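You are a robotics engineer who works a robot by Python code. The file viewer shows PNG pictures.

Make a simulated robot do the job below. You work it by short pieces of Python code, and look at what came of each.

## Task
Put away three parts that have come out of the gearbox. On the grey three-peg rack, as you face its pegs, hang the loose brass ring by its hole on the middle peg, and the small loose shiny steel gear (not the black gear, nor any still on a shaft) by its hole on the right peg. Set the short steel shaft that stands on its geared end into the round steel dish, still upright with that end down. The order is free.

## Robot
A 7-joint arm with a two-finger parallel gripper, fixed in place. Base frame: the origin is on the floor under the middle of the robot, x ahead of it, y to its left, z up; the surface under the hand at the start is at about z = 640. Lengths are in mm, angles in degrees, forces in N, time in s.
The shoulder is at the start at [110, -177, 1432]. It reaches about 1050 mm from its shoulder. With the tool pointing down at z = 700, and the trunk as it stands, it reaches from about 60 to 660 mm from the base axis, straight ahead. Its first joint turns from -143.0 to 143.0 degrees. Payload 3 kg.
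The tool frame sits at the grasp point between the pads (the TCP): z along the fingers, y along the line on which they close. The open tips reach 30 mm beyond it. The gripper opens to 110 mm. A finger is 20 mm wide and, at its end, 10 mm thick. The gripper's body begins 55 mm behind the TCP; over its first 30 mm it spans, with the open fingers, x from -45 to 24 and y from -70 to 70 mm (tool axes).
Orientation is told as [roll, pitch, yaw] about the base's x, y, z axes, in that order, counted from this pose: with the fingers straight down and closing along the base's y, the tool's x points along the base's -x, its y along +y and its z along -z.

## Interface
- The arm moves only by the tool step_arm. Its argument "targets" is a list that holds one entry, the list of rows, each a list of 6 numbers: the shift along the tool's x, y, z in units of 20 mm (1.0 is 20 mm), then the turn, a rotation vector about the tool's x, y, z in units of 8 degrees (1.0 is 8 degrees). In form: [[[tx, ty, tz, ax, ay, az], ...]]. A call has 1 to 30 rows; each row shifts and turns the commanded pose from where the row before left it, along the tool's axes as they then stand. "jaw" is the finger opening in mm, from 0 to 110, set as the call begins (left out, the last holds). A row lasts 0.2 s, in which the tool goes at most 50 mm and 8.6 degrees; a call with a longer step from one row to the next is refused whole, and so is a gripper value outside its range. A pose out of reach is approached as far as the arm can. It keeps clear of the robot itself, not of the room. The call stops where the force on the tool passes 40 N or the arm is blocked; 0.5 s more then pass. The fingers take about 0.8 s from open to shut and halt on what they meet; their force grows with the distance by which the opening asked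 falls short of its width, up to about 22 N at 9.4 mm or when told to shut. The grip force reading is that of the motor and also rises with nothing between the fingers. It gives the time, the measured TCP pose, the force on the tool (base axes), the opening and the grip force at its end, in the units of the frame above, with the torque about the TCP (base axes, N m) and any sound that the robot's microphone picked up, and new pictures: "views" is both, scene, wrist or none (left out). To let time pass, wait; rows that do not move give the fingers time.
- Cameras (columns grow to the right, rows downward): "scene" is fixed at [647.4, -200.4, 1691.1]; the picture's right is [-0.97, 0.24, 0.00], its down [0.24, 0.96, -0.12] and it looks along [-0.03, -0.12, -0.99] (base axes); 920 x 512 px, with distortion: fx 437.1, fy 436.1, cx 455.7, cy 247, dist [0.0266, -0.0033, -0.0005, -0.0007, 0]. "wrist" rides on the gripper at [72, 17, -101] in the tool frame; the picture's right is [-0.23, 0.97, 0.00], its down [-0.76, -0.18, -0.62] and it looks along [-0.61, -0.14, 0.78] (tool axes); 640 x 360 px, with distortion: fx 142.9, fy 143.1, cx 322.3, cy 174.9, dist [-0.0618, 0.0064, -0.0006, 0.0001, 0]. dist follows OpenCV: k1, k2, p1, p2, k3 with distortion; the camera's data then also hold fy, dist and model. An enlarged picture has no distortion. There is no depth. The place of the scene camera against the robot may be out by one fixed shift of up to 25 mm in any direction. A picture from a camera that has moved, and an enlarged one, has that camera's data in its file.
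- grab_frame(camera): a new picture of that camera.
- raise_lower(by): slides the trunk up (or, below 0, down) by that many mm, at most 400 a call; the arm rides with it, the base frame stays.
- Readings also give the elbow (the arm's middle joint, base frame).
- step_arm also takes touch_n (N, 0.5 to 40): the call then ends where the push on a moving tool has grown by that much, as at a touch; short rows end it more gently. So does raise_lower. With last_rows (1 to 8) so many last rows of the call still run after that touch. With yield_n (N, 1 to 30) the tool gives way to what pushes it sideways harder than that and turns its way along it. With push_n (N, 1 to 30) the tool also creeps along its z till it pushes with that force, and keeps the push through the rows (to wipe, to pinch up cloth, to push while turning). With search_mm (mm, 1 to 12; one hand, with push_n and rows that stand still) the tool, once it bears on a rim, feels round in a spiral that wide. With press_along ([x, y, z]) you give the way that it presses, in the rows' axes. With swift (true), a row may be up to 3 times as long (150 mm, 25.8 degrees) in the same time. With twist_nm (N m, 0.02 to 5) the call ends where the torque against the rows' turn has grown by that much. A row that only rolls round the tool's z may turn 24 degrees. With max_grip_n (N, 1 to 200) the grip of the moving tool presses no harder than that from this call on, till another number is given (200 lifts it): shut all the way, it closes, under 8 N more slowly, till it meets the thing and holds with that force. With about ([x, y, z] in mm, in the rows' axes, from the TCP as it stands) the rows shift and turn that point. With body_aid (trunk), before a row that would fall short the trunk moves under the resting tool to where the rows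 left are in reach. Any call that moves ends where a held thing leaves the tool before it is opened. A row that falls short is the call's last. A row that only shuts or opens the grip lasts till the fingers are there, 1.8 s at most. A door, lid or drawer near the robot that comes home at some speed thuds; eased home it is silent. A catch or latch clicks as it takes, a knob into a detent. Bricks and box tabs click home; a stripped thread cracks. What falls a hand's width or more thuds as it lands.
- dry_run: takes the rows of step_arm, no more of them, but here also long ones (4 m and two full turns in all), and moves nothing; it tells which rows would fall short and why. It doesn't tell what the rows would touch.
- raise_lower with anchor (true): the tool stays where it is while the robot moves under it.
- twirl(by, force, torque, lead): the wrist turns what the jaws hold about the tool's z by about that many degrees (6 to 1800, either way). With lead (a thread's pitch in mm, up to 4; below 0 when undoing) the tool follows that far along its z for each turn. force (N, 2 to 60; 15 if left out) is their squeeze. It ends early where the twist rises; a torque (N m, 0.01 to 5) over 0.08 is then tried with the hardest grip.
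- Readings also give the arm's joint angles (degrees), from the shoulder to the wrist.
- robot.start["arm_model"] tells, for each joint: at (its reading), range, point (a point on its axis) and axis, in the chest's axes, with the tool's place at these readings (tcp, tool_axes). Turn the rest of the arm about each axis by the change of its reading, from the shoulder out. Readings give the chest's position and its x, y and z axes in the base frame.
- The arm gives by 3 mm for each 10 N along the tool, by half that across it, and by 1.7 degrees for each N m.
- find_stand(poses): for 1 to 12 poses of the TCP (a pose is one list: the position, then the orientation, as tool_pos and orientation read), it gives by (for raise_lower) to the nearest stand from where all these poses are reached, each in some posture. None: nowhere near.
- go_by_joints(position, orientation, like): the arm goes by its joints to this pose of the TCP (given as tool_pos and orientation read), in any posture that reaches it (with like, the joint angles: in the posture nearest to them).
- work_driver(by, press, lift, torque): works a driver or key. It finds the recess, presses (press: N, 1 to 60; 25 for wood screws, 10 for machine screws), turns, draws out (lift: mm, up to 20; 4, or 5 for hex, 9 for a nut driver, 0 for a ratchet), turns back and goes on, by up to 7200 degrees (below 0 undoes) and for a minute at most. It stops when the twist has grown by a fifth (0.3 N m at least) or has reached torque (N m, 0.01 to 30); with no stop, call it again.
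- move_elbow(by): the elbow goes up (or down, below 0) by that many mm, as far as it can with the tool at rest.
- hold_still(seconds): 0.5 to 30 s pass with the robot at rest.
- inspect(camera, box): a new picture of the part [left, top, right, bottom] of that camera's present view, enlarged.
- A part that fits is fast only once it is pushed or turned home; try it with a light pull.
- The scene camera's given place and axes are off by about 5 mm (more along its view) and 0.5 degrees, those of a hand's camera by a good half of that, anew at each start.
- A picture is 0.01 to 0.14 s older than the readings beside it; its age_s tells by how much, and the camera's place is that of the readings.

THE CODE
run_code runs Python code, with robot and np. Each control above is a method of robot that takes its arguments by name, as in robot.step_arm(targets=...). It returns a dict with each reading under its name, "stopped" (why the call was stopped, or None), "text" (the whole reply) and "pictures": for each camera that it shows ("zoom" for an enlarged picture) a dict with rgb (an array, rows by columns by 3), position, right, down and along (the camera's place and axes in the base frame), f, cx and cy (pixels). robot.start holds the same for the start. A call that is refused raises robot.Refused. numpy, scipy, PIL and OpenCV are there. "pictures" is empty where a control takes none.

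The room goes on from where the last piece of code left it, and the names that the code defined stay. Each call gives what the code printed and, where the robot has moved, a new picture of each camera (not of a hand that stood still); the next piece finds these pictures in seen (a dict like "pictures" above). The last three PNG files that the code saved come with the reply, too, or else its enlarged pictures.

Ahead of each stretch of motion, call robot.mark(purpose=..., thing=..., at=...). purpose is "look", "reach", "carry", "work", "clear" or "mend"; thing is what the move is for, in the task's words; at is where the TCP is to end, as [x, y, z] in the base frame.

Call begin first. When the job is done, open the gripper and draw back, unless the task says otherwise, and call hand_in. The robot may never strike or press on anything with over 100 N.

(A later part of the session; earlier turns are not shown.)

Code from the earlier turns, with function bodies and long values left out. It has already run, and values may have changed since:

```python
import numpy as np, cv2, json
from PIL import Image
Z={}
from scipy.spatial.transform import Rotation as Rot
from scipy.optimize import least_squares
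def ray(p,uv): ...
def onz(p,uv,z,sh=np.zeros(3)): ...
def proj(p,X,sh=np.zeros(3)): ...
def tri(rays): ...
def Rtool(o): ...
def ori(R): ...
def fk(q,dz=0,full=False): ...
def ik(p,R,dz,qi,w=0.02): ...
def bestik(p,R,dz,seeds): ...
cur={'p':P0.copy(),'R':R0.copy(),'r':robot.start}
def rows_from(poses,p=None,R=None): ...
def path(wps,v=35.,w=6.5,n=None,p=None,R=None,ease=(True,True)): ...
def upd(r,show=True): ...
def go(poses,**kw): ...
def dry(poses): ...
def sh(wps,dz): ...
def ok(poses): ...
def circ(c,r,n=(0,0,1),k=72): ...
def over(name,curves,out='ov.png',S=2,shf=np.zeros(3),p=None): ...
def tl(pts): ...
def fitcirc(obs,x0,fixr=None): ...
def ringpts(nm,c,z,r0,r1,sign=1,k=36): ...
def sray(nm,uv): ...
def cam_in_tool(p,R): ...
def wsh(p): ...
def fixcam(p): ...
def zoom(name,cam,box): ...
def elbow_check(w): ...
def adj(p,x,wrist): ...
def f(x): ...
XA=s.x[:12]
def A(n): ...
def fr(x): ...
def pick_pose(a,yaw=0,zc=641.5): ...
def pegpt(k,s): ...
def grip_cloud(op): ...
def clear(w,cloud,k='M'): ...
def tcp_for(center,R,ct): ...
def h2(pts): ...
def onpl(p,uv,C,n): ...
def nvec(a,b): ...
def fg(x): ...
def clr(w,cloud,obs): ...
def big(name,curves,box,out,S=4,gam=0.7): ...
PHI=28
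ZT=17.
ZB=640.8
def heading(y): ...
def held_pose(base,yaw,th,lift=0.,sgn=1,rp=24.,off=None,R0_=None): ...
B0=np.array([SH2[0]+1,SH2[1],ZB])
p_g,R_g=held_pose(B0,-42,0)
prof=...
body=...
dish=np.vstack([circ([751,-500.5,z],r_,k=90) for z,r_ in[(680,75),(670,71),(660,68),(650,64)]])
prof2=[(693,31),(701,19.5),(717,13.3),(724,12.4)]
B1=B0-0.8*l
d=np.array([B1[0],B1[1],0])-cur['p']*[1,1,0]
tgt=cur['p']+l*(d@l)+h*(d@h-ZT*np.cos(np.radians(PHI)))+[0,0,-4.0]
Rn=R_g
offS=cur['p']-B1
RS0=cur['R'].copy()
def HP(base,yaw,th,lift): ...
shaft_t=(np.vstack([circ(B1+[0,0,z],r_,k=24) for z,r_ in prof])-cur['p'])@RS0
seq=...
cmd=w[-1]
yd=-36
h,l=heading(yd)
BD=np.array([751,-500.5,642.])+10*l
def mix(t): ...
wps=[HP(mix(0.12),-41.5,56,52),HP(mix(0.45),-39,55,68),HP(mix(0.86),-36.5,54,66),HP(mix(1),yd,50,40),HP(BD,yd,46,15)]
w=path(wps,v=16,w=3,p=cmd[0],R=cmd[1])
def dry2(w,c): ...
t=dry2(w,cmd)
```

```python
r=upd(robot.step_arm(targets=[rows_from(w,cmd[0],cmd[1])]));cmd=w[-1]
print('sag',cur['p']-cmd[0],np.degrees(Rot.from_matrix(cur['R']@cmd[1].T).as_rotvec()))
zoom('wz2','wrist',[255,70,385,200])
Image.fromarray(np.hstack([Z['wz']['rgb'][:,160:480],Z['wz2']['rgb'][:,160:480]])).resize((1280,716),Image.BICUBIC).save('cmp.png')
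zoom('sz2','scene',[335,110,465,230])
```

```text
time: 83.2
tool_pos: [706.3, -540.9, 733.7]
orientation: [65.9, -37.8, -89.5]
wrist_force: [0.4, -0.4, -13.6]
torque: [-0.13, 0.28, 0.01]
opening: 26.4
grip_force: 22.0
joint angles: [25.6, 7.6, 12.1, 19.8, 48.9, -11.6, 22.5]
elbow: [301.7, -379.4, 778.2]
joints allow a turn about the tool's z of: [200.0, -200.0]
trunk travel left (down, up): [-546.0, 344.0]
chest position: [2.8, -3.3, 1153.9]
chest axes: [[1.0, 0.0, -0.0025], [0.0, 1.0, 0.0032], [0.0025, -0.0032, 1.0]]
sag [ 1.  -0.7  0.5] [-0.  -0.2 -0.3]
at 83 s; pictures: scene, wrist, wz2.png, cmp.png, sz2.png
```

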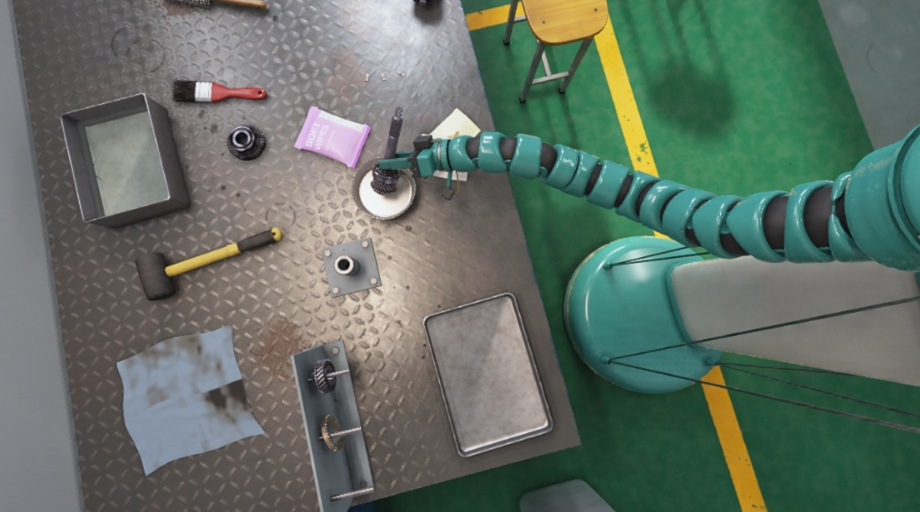

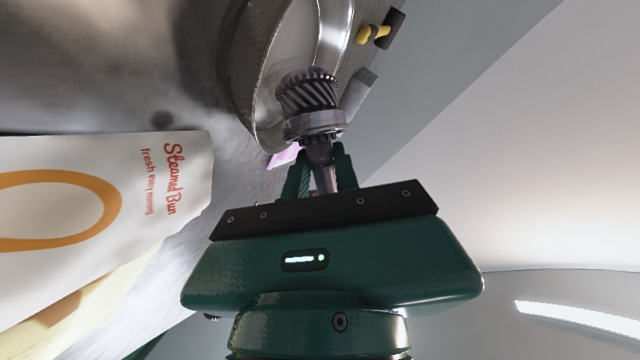

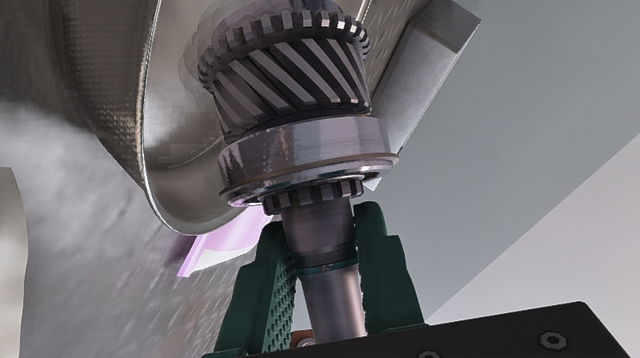

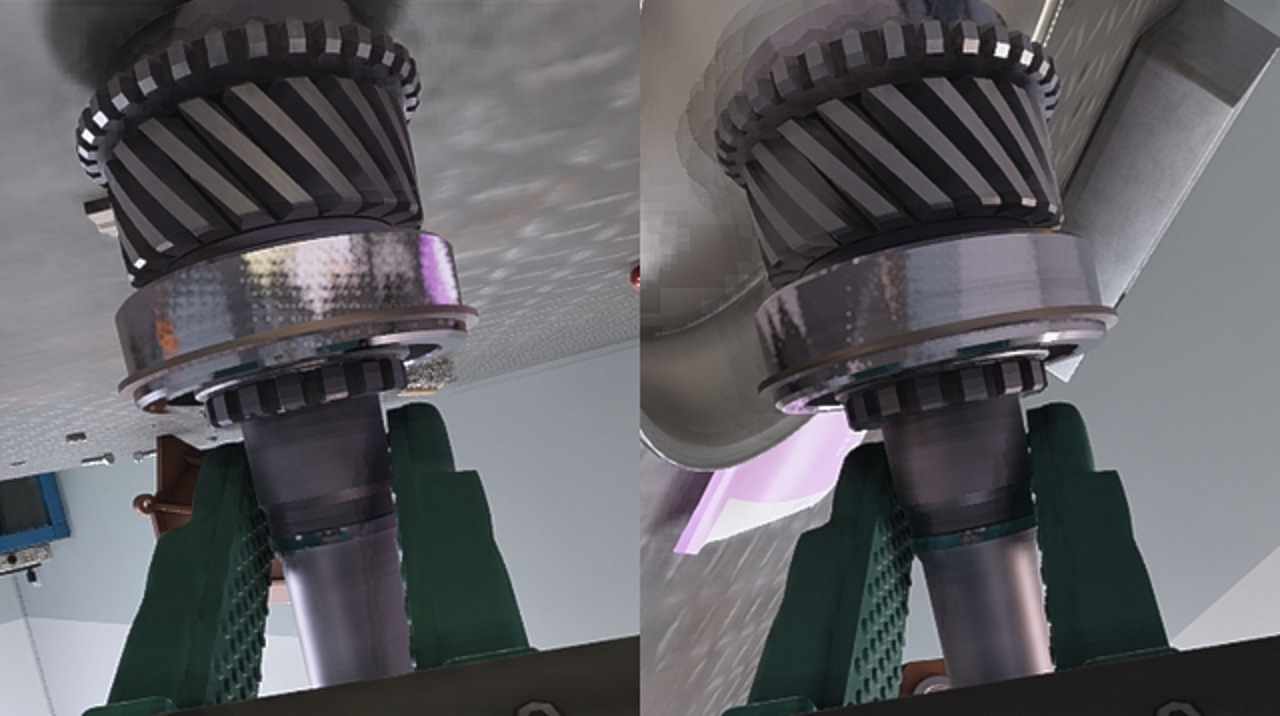

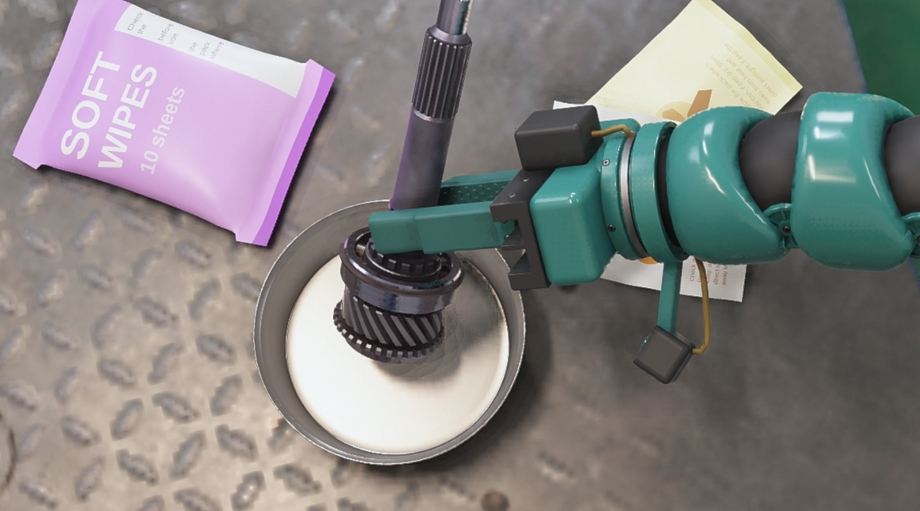

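```python
seq=[(45.3,13.5),(44,11),(42.7,8.5),(41.5,6.5),(41,5)]+[(41,5-1.0*i) for i in range(1,11)]
w=[HP(BD,yd,t,z) for t,z in seq]
print(clr(w,body,dish),clr(w,shaft_t,dish))
r=upd(robot.step_arm(targets=[rows_from(w,cmd[0],cmd[1])],touch_n=4))
X=cur['p']+shaft_t@cur['R'].T;print('lowest',X[np.argmin(X[:,2])])
ax=cur['R']@(RS0.T@[0,0,1.]);print('axis',ax*100,np.degrees(np.arccos(ax[2])))
```

```text
[16, 16, 15, 15, 15, 14, 14, 13, 13, 12, 11, 10, 9, 9, 8] [20, 20, 20, 20, 20, 19, 19, 18, 18, 18, 18, 18, 17, 17, 17]
time: 84.5
tool_pos: [707.8, -538.3, 731.9]
orientation: [64.8, -39.0, -88.9]
wrist_force: [-0.4, 0.3, -11.0]
torque: [0.02, 0.24, 0.0]
opening: 26.4
grip_force: 22.1
joint angles: [24.9, 7.5, 12.4, 19.9, 46.8, -11.6, 23.7]
elbow: [302.0, -378.8, 775.4]
joints allow a turn about the tool's z of: [200.0, -200.0]
trunk travel left (down, up): [-546.0, 344.0]
chest position: [2.5, -3.0, 1153.9]
chest axes: [[1.0, 0.0001, -0.0023], [-0.0001, 1.0, 0.003], [0.0023, -0.003, 1.0]]
stopped in row 4: the force on the tool changed by as much as was asked; the commanded pose now lies on the row's line, as far along as the tool got
lowest [ 743.5 -511.1  654.6]
axis [-41.9 -56.3  71.2] 44.591693464644784
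at 84 s; pictures: scene, wrist
```

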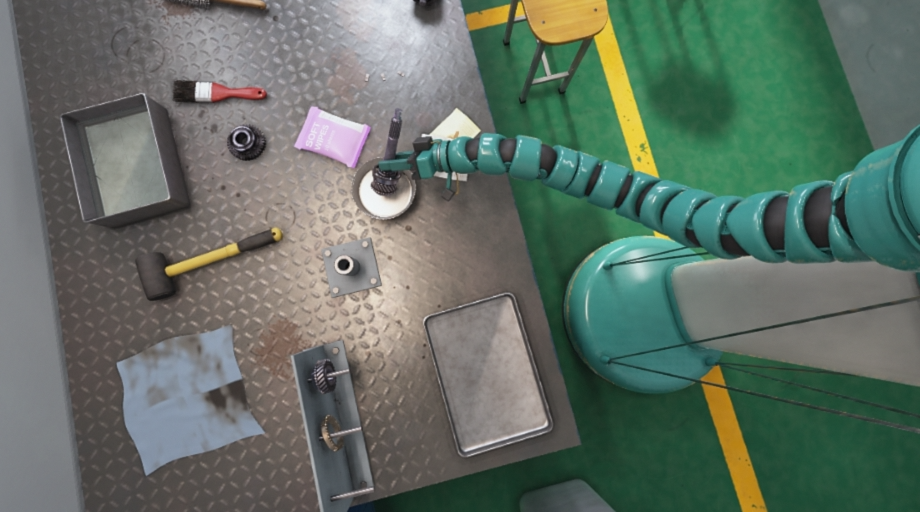

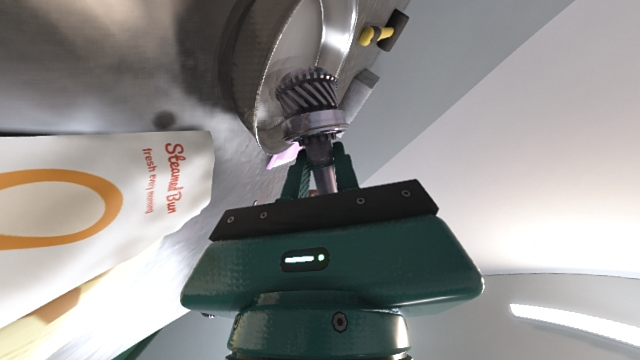

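```python
zoom('wz3','wrist',[220,10,400,190])
ob={'st_dish':[(290,272),(634,268),(460,102),(466,436),(340,152),(585,150),(342,388),(585,385)],'wn_dish':[(240,100),(270,150),(340,200),(420,224)],'w_parts':[(170,268),(263,272),(215,230),(218,314)]}
s=least_squares(lambda x:[np.hypot(*(onz(A(nm),uv,x[2])[:2]-x[:2]))-x[3] for nm in ob for uv in ob[nm]],[750,-500,645,60]);print('floor',s.x,s.fun)
piv=X[np.argmin(X[:,2])].copy()
over('wz3',[circ([751,-500.5,680],75),circ([751,-500.5,654],62),circ([751,-500.5,642],62),piv[None],X[:25]],p=A('wz3'))
print('hand-dish',clr([(cur['p'],cur['R'])],body,dish),'lever',piv-cur['p'])
```

```text
floor [ 751.9 -501.1  647.4   63.3] [ 0.2  0.2 -0.3 -0.   0.3 -0.  -0.7  0.5  2.2 -1.3  0.1 -0.2 -0.2  0.3
 -1.5  0.4]
hand-dish [17] lever [ 35.7  27.2 -77.3]
at 84 s; pictures: wz3.png, ov.png
```

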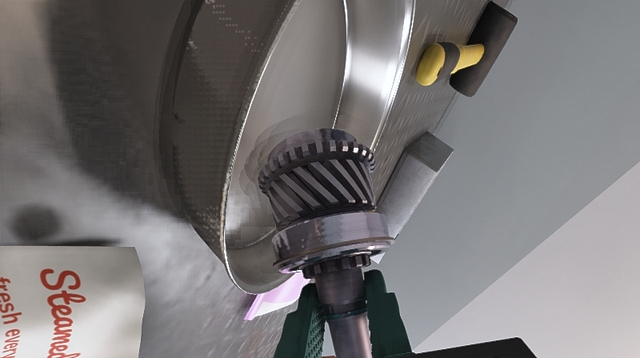

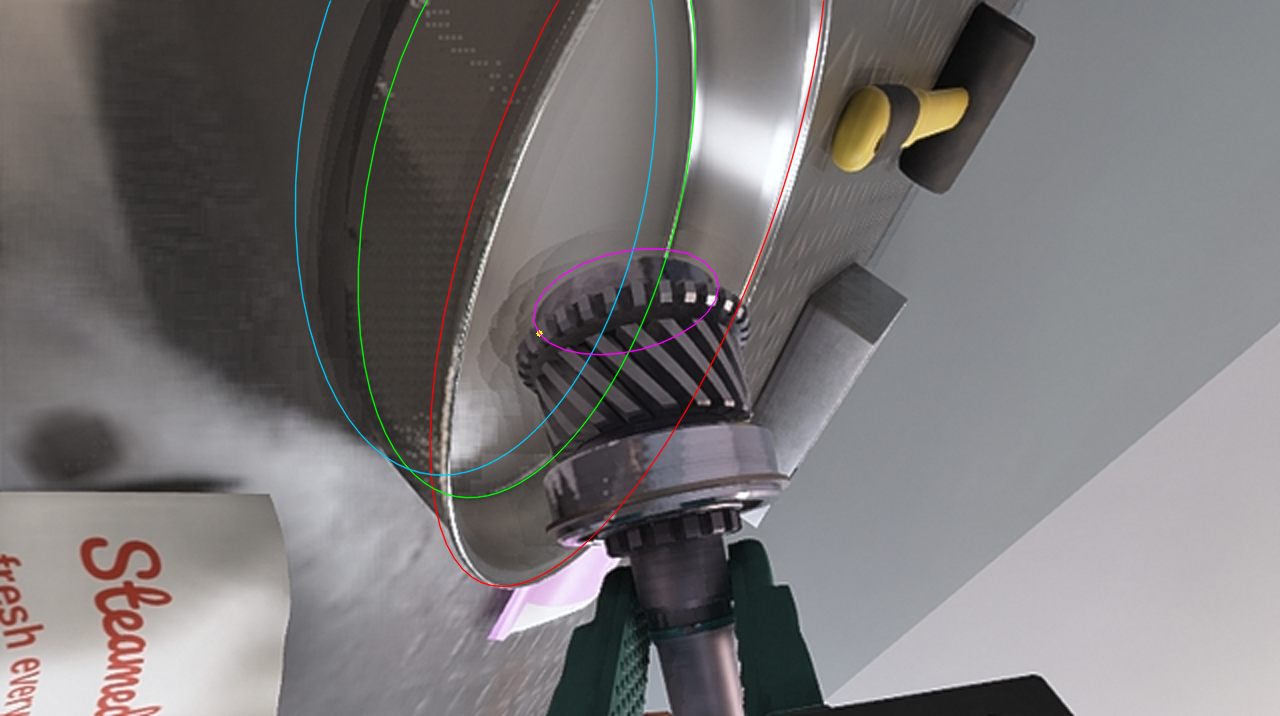

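```python
p0=cur['p'].copy();R0c=cur['R'].copy()
rv=np.cross(ax,[0,0,1.]);th=np.arccos(ax[2]);rv/=np.linalg.norm(rv)
# exact lowest point of the foot's rim
foot=p0+R0c@(RS0.T@(-offS));dn=np.array([0,0,-1.]);dn-=ax*(dn@ax);dn/=np.linalg.norm(dn)
piv=foot+24*dn
fr=np.cumsum([.4,.8,1,1,1,1,1,1,1,.8,.55,.3]);fr/=fr[-1]
w=[]
for f_ in fr:
    Q=Rot.from_rotvec(rv*th*f_).as_matrix()
    w.append((piv+Q@(p0-piv)-[0,0,1.5*min(1,f_*2)],Q@R0c))
w+=[w[-1]]*2
t=ok(w);print(piv,w[-1][0],t,clr(w,body,dish+[0,0,3]))
if t.startswith('every'):
    robot.mark(purpose='carry',thing='short steel shaft',at=[float(x) for x in w[-1][0]])
    r=go(w,views='none')
    ax=cur['R']@(RS0.T@[0,0,1.]);print('tilt',np.degrees(np.arccos(ax[2])),'foot',cur['p']+cur['R']@(RS0.T@(-offS)))
    zoom('wz4','wrist',[255,70,385,200])
    Image.fromarray(np.hstack([Z['wz']['rgb'][:,160:480],Z['wz4']['rgb'][:,160:480]])).resize((1280,716),Image.BICUBIC).save('cmp.png')
    zoom('sz4','scene',[335,110,465,230])
```

```text
[ 744.4 -511.8  654.6] [ 747.6 -484.8  738.4] every row is in reach [17, 20, 25, 30, 34, 39, 44, 48, 53, 50, 46, 44, 44, 44]
time: 87.5
tool_pos: [744.8, -484.2, 739.3]
orientation: [0.4, -62.0, -36.4]
wrist_force: [-2.0, -0.8, 1.2]
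mean force: [-1.95, -0.09, -0.06]
torque: [-0.23, 0.09, -0.03]
opening: 26.4
grip_force: 22.0
joint angles: [2.3, 8.2, 16.9, 20.5, 0.0, -17.9, 35.1]
elbow: [368.5, -324.8, 804.2]
joints allow a turn about the tool's z of: [170.0, -220.0]
trunk travel left (down, up): [-546.0, 344.0]
chest position: [1.7, -3.4, 1153.8]
chest axes: [[1.0, -0.0001, -0.0014], [0.0001, 1.0, 0.002], [0.0014, -0.002, 1.0]]
tilt 0.41101307417268296 foot [ 756.5 -492.2  654.1]
at 87 s; pictures: scene, wrist, wz4.png, cmp.png, sz4.png
```

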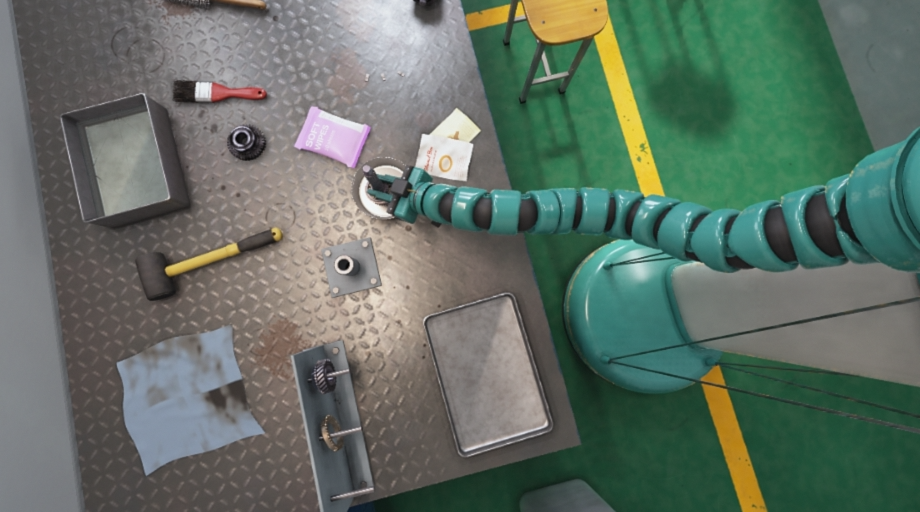

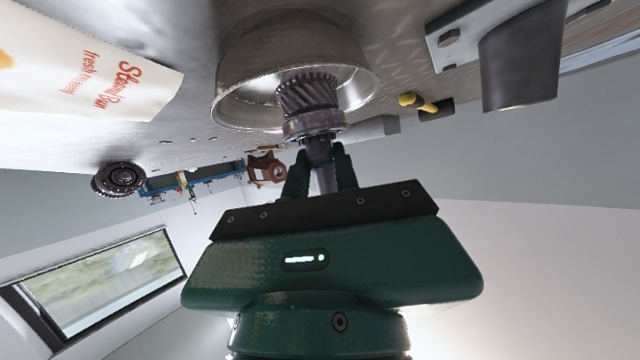

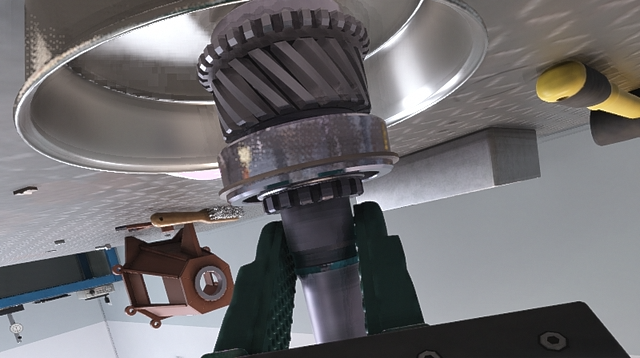

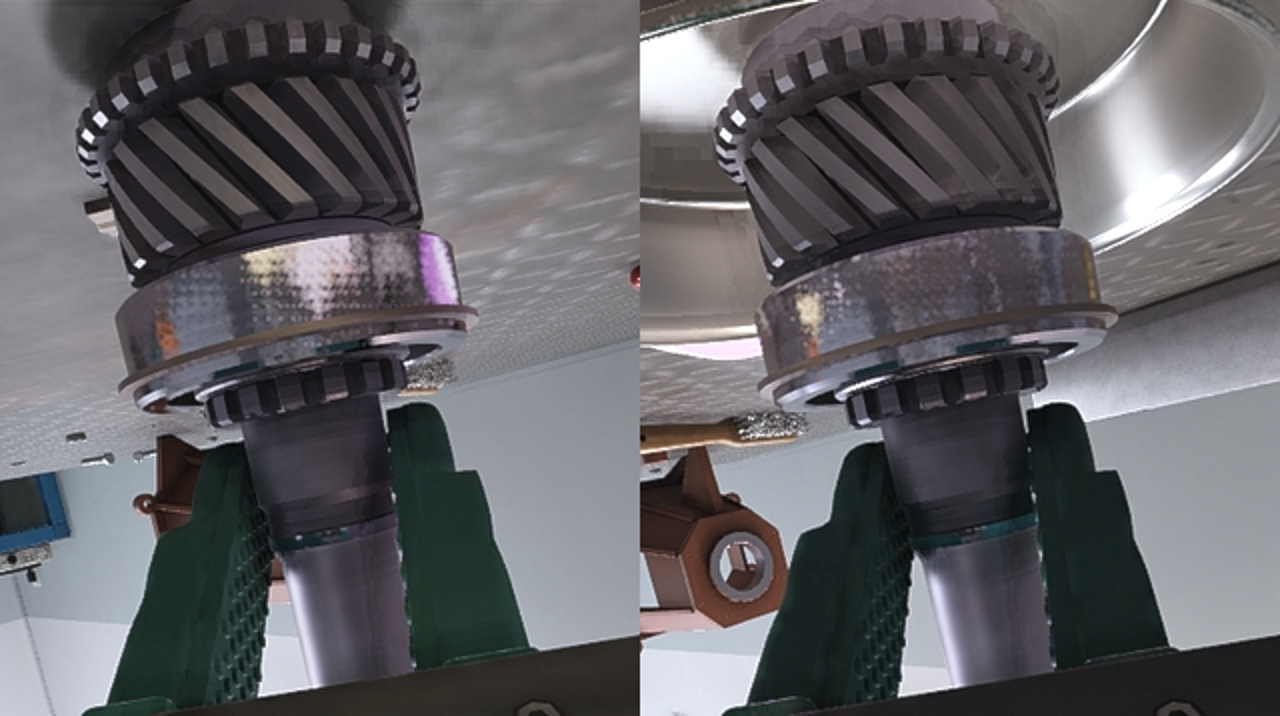

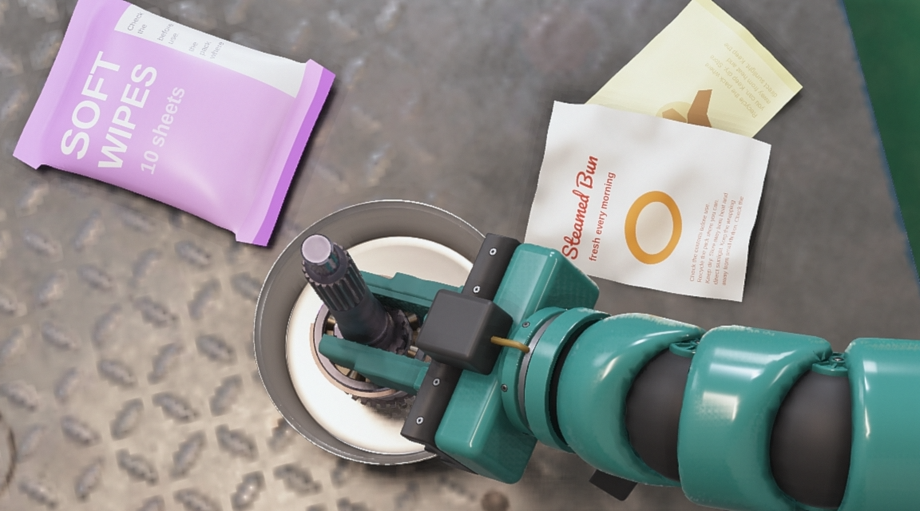

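```python
z_=cur['R'][:,2];p=cur['p'].copy();R=cur['R'].copy()
end=p-z_*120+[0,0,45]
w=path([(p-z_*55,R),(end,R)],v=28)
t=ok(w);print(end,t,elbow_check(w))
robot.mark(purpose='clear',thing='short steel shaft',at=[float(x) for x in end])
r=upd(robot.step_arm(targets=[[[0]*6]],jaw=80),show=False);print(r['opening'],r['wrist_force'])
if t.startswith('every') and r['opening']>70:
    r=go(path([(p-z_*55,R),(end,R)],v=28),views='none')
    zoom('f_dish','scene',[340,140,440,230])
    zoom('f_rack','scene',[285,335,395,512])
    zoom('f_w','wrist',[200,20,440,200])
```

```text
[ 659.  -422.   840.6] every row is in reach (np.float64(805.3863766698875), array([  5.7,   8.3,  30.2,  32.5,  25.7, -32.1,  50.5]), array([ 322.1, -365.6,  860.3]))
79.5 [1.0, -0.3, -0.2]
time: 92.6
tool_pos: [661.5, -422.1, 837.9]
orientation: [0.4, -62.0, -35.9]
wrist_force: [-0.3, 0.8, 0.7]
torque: [0.0, -0.03, -0.02]
opening: 79.5
grip_force: 0.0
joint angles: [12.1, 4.6, 17.4, 32.3, 4.7, -28.8, 35.7]
elbow: [310.2, -321.6, 828.7]
joints allow a turn about the tool's z of: [200.0, -230.0]
trunk travel left (down, up): [-546.0, 344.0]
chest position: [1.6, -3.2, 1153.8]
chest axes: [[1.0, 0.0, -0.0013], [0.0, 1.0, 0.0019], [0.0013, -0.0019, 1.0]]
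at 93 s; pictures: scene, wrist, f_dish.png, f_rack.png, f_w.png
```

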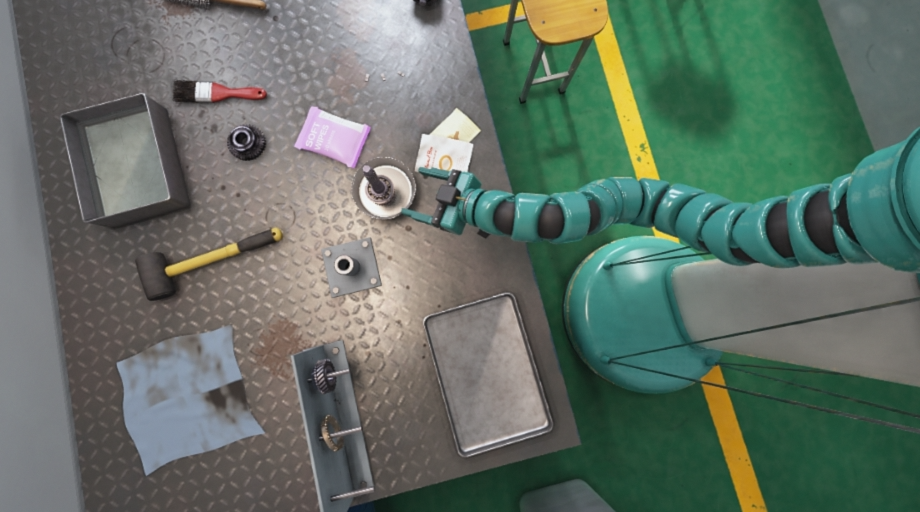

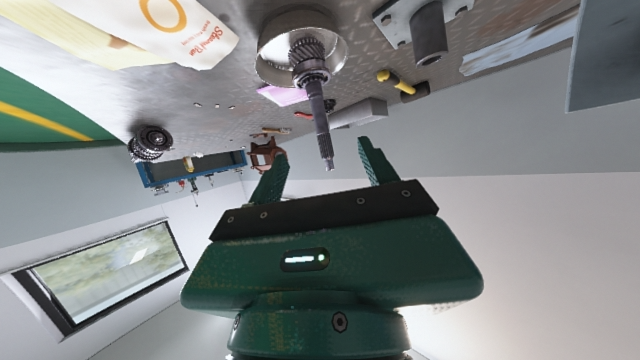

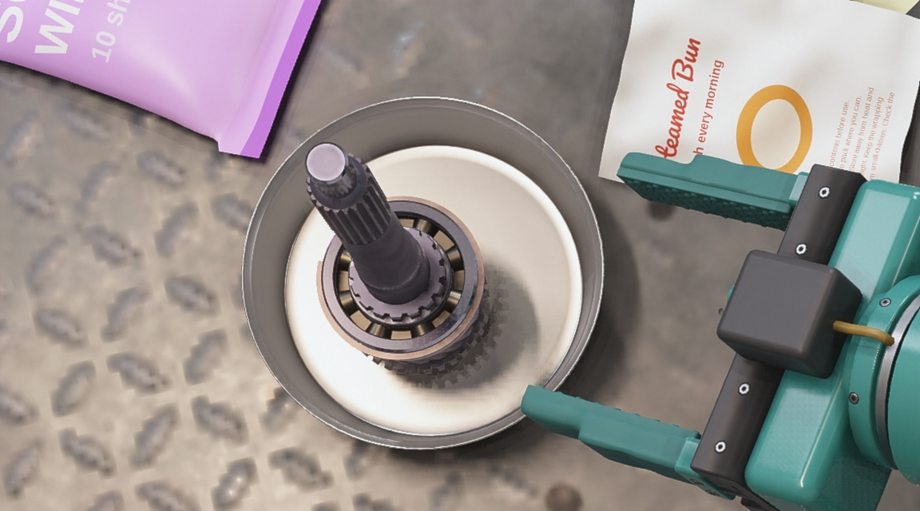

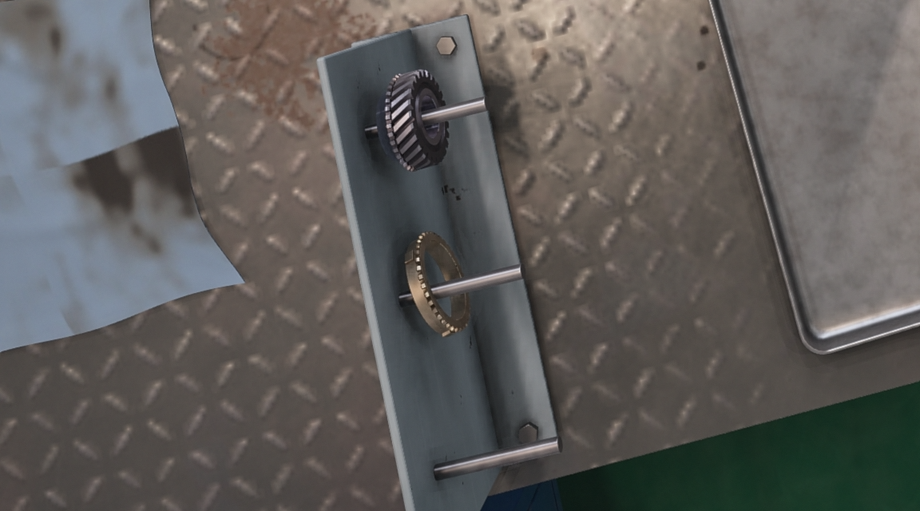

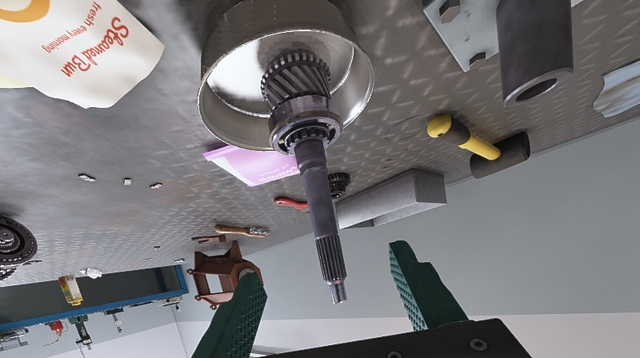

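```python
top,e=tri([ray(A('f_dish'),(326,160)),ray(adj(Z['f_w'],XA,True),(340,300))])
Z['sfd']=Z['f_dish'];Z['wfw']=Z['f_w']
top,e=tri([ray(A('sfd'),(326,160)),ray(A('wfw'),(340,300))]);print('top',top,e)
print('bearing centre',onz(A('sfd'),(402,277),654+51))
a=robot.start['pictures']['scene']['rgb'].astype(int);b=robot.grab_frame(camera='scene')['pictures']['scene']['rgb'].astype(int)
Image.fromarray(np.clip(np.abs(a-b)*3,0,255).astype(np.uint8)).save('diff.png')
```

```text
top [ 758.2 -493.7  856.4] [0.9, 0.9]
bearing centre [ 757.7 -492.4  705. ]
at 93 s; pictures: diff.png
```

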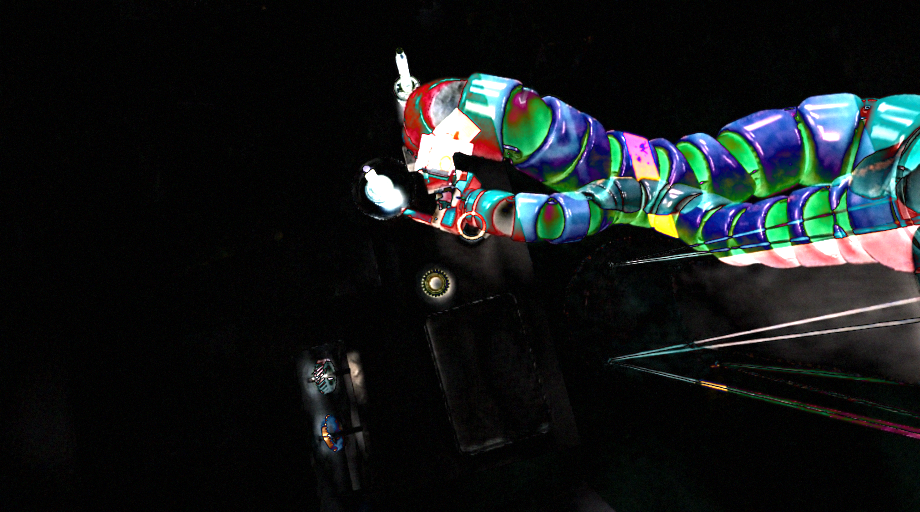

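Request:
hand_in()

```text
Handed in.
```

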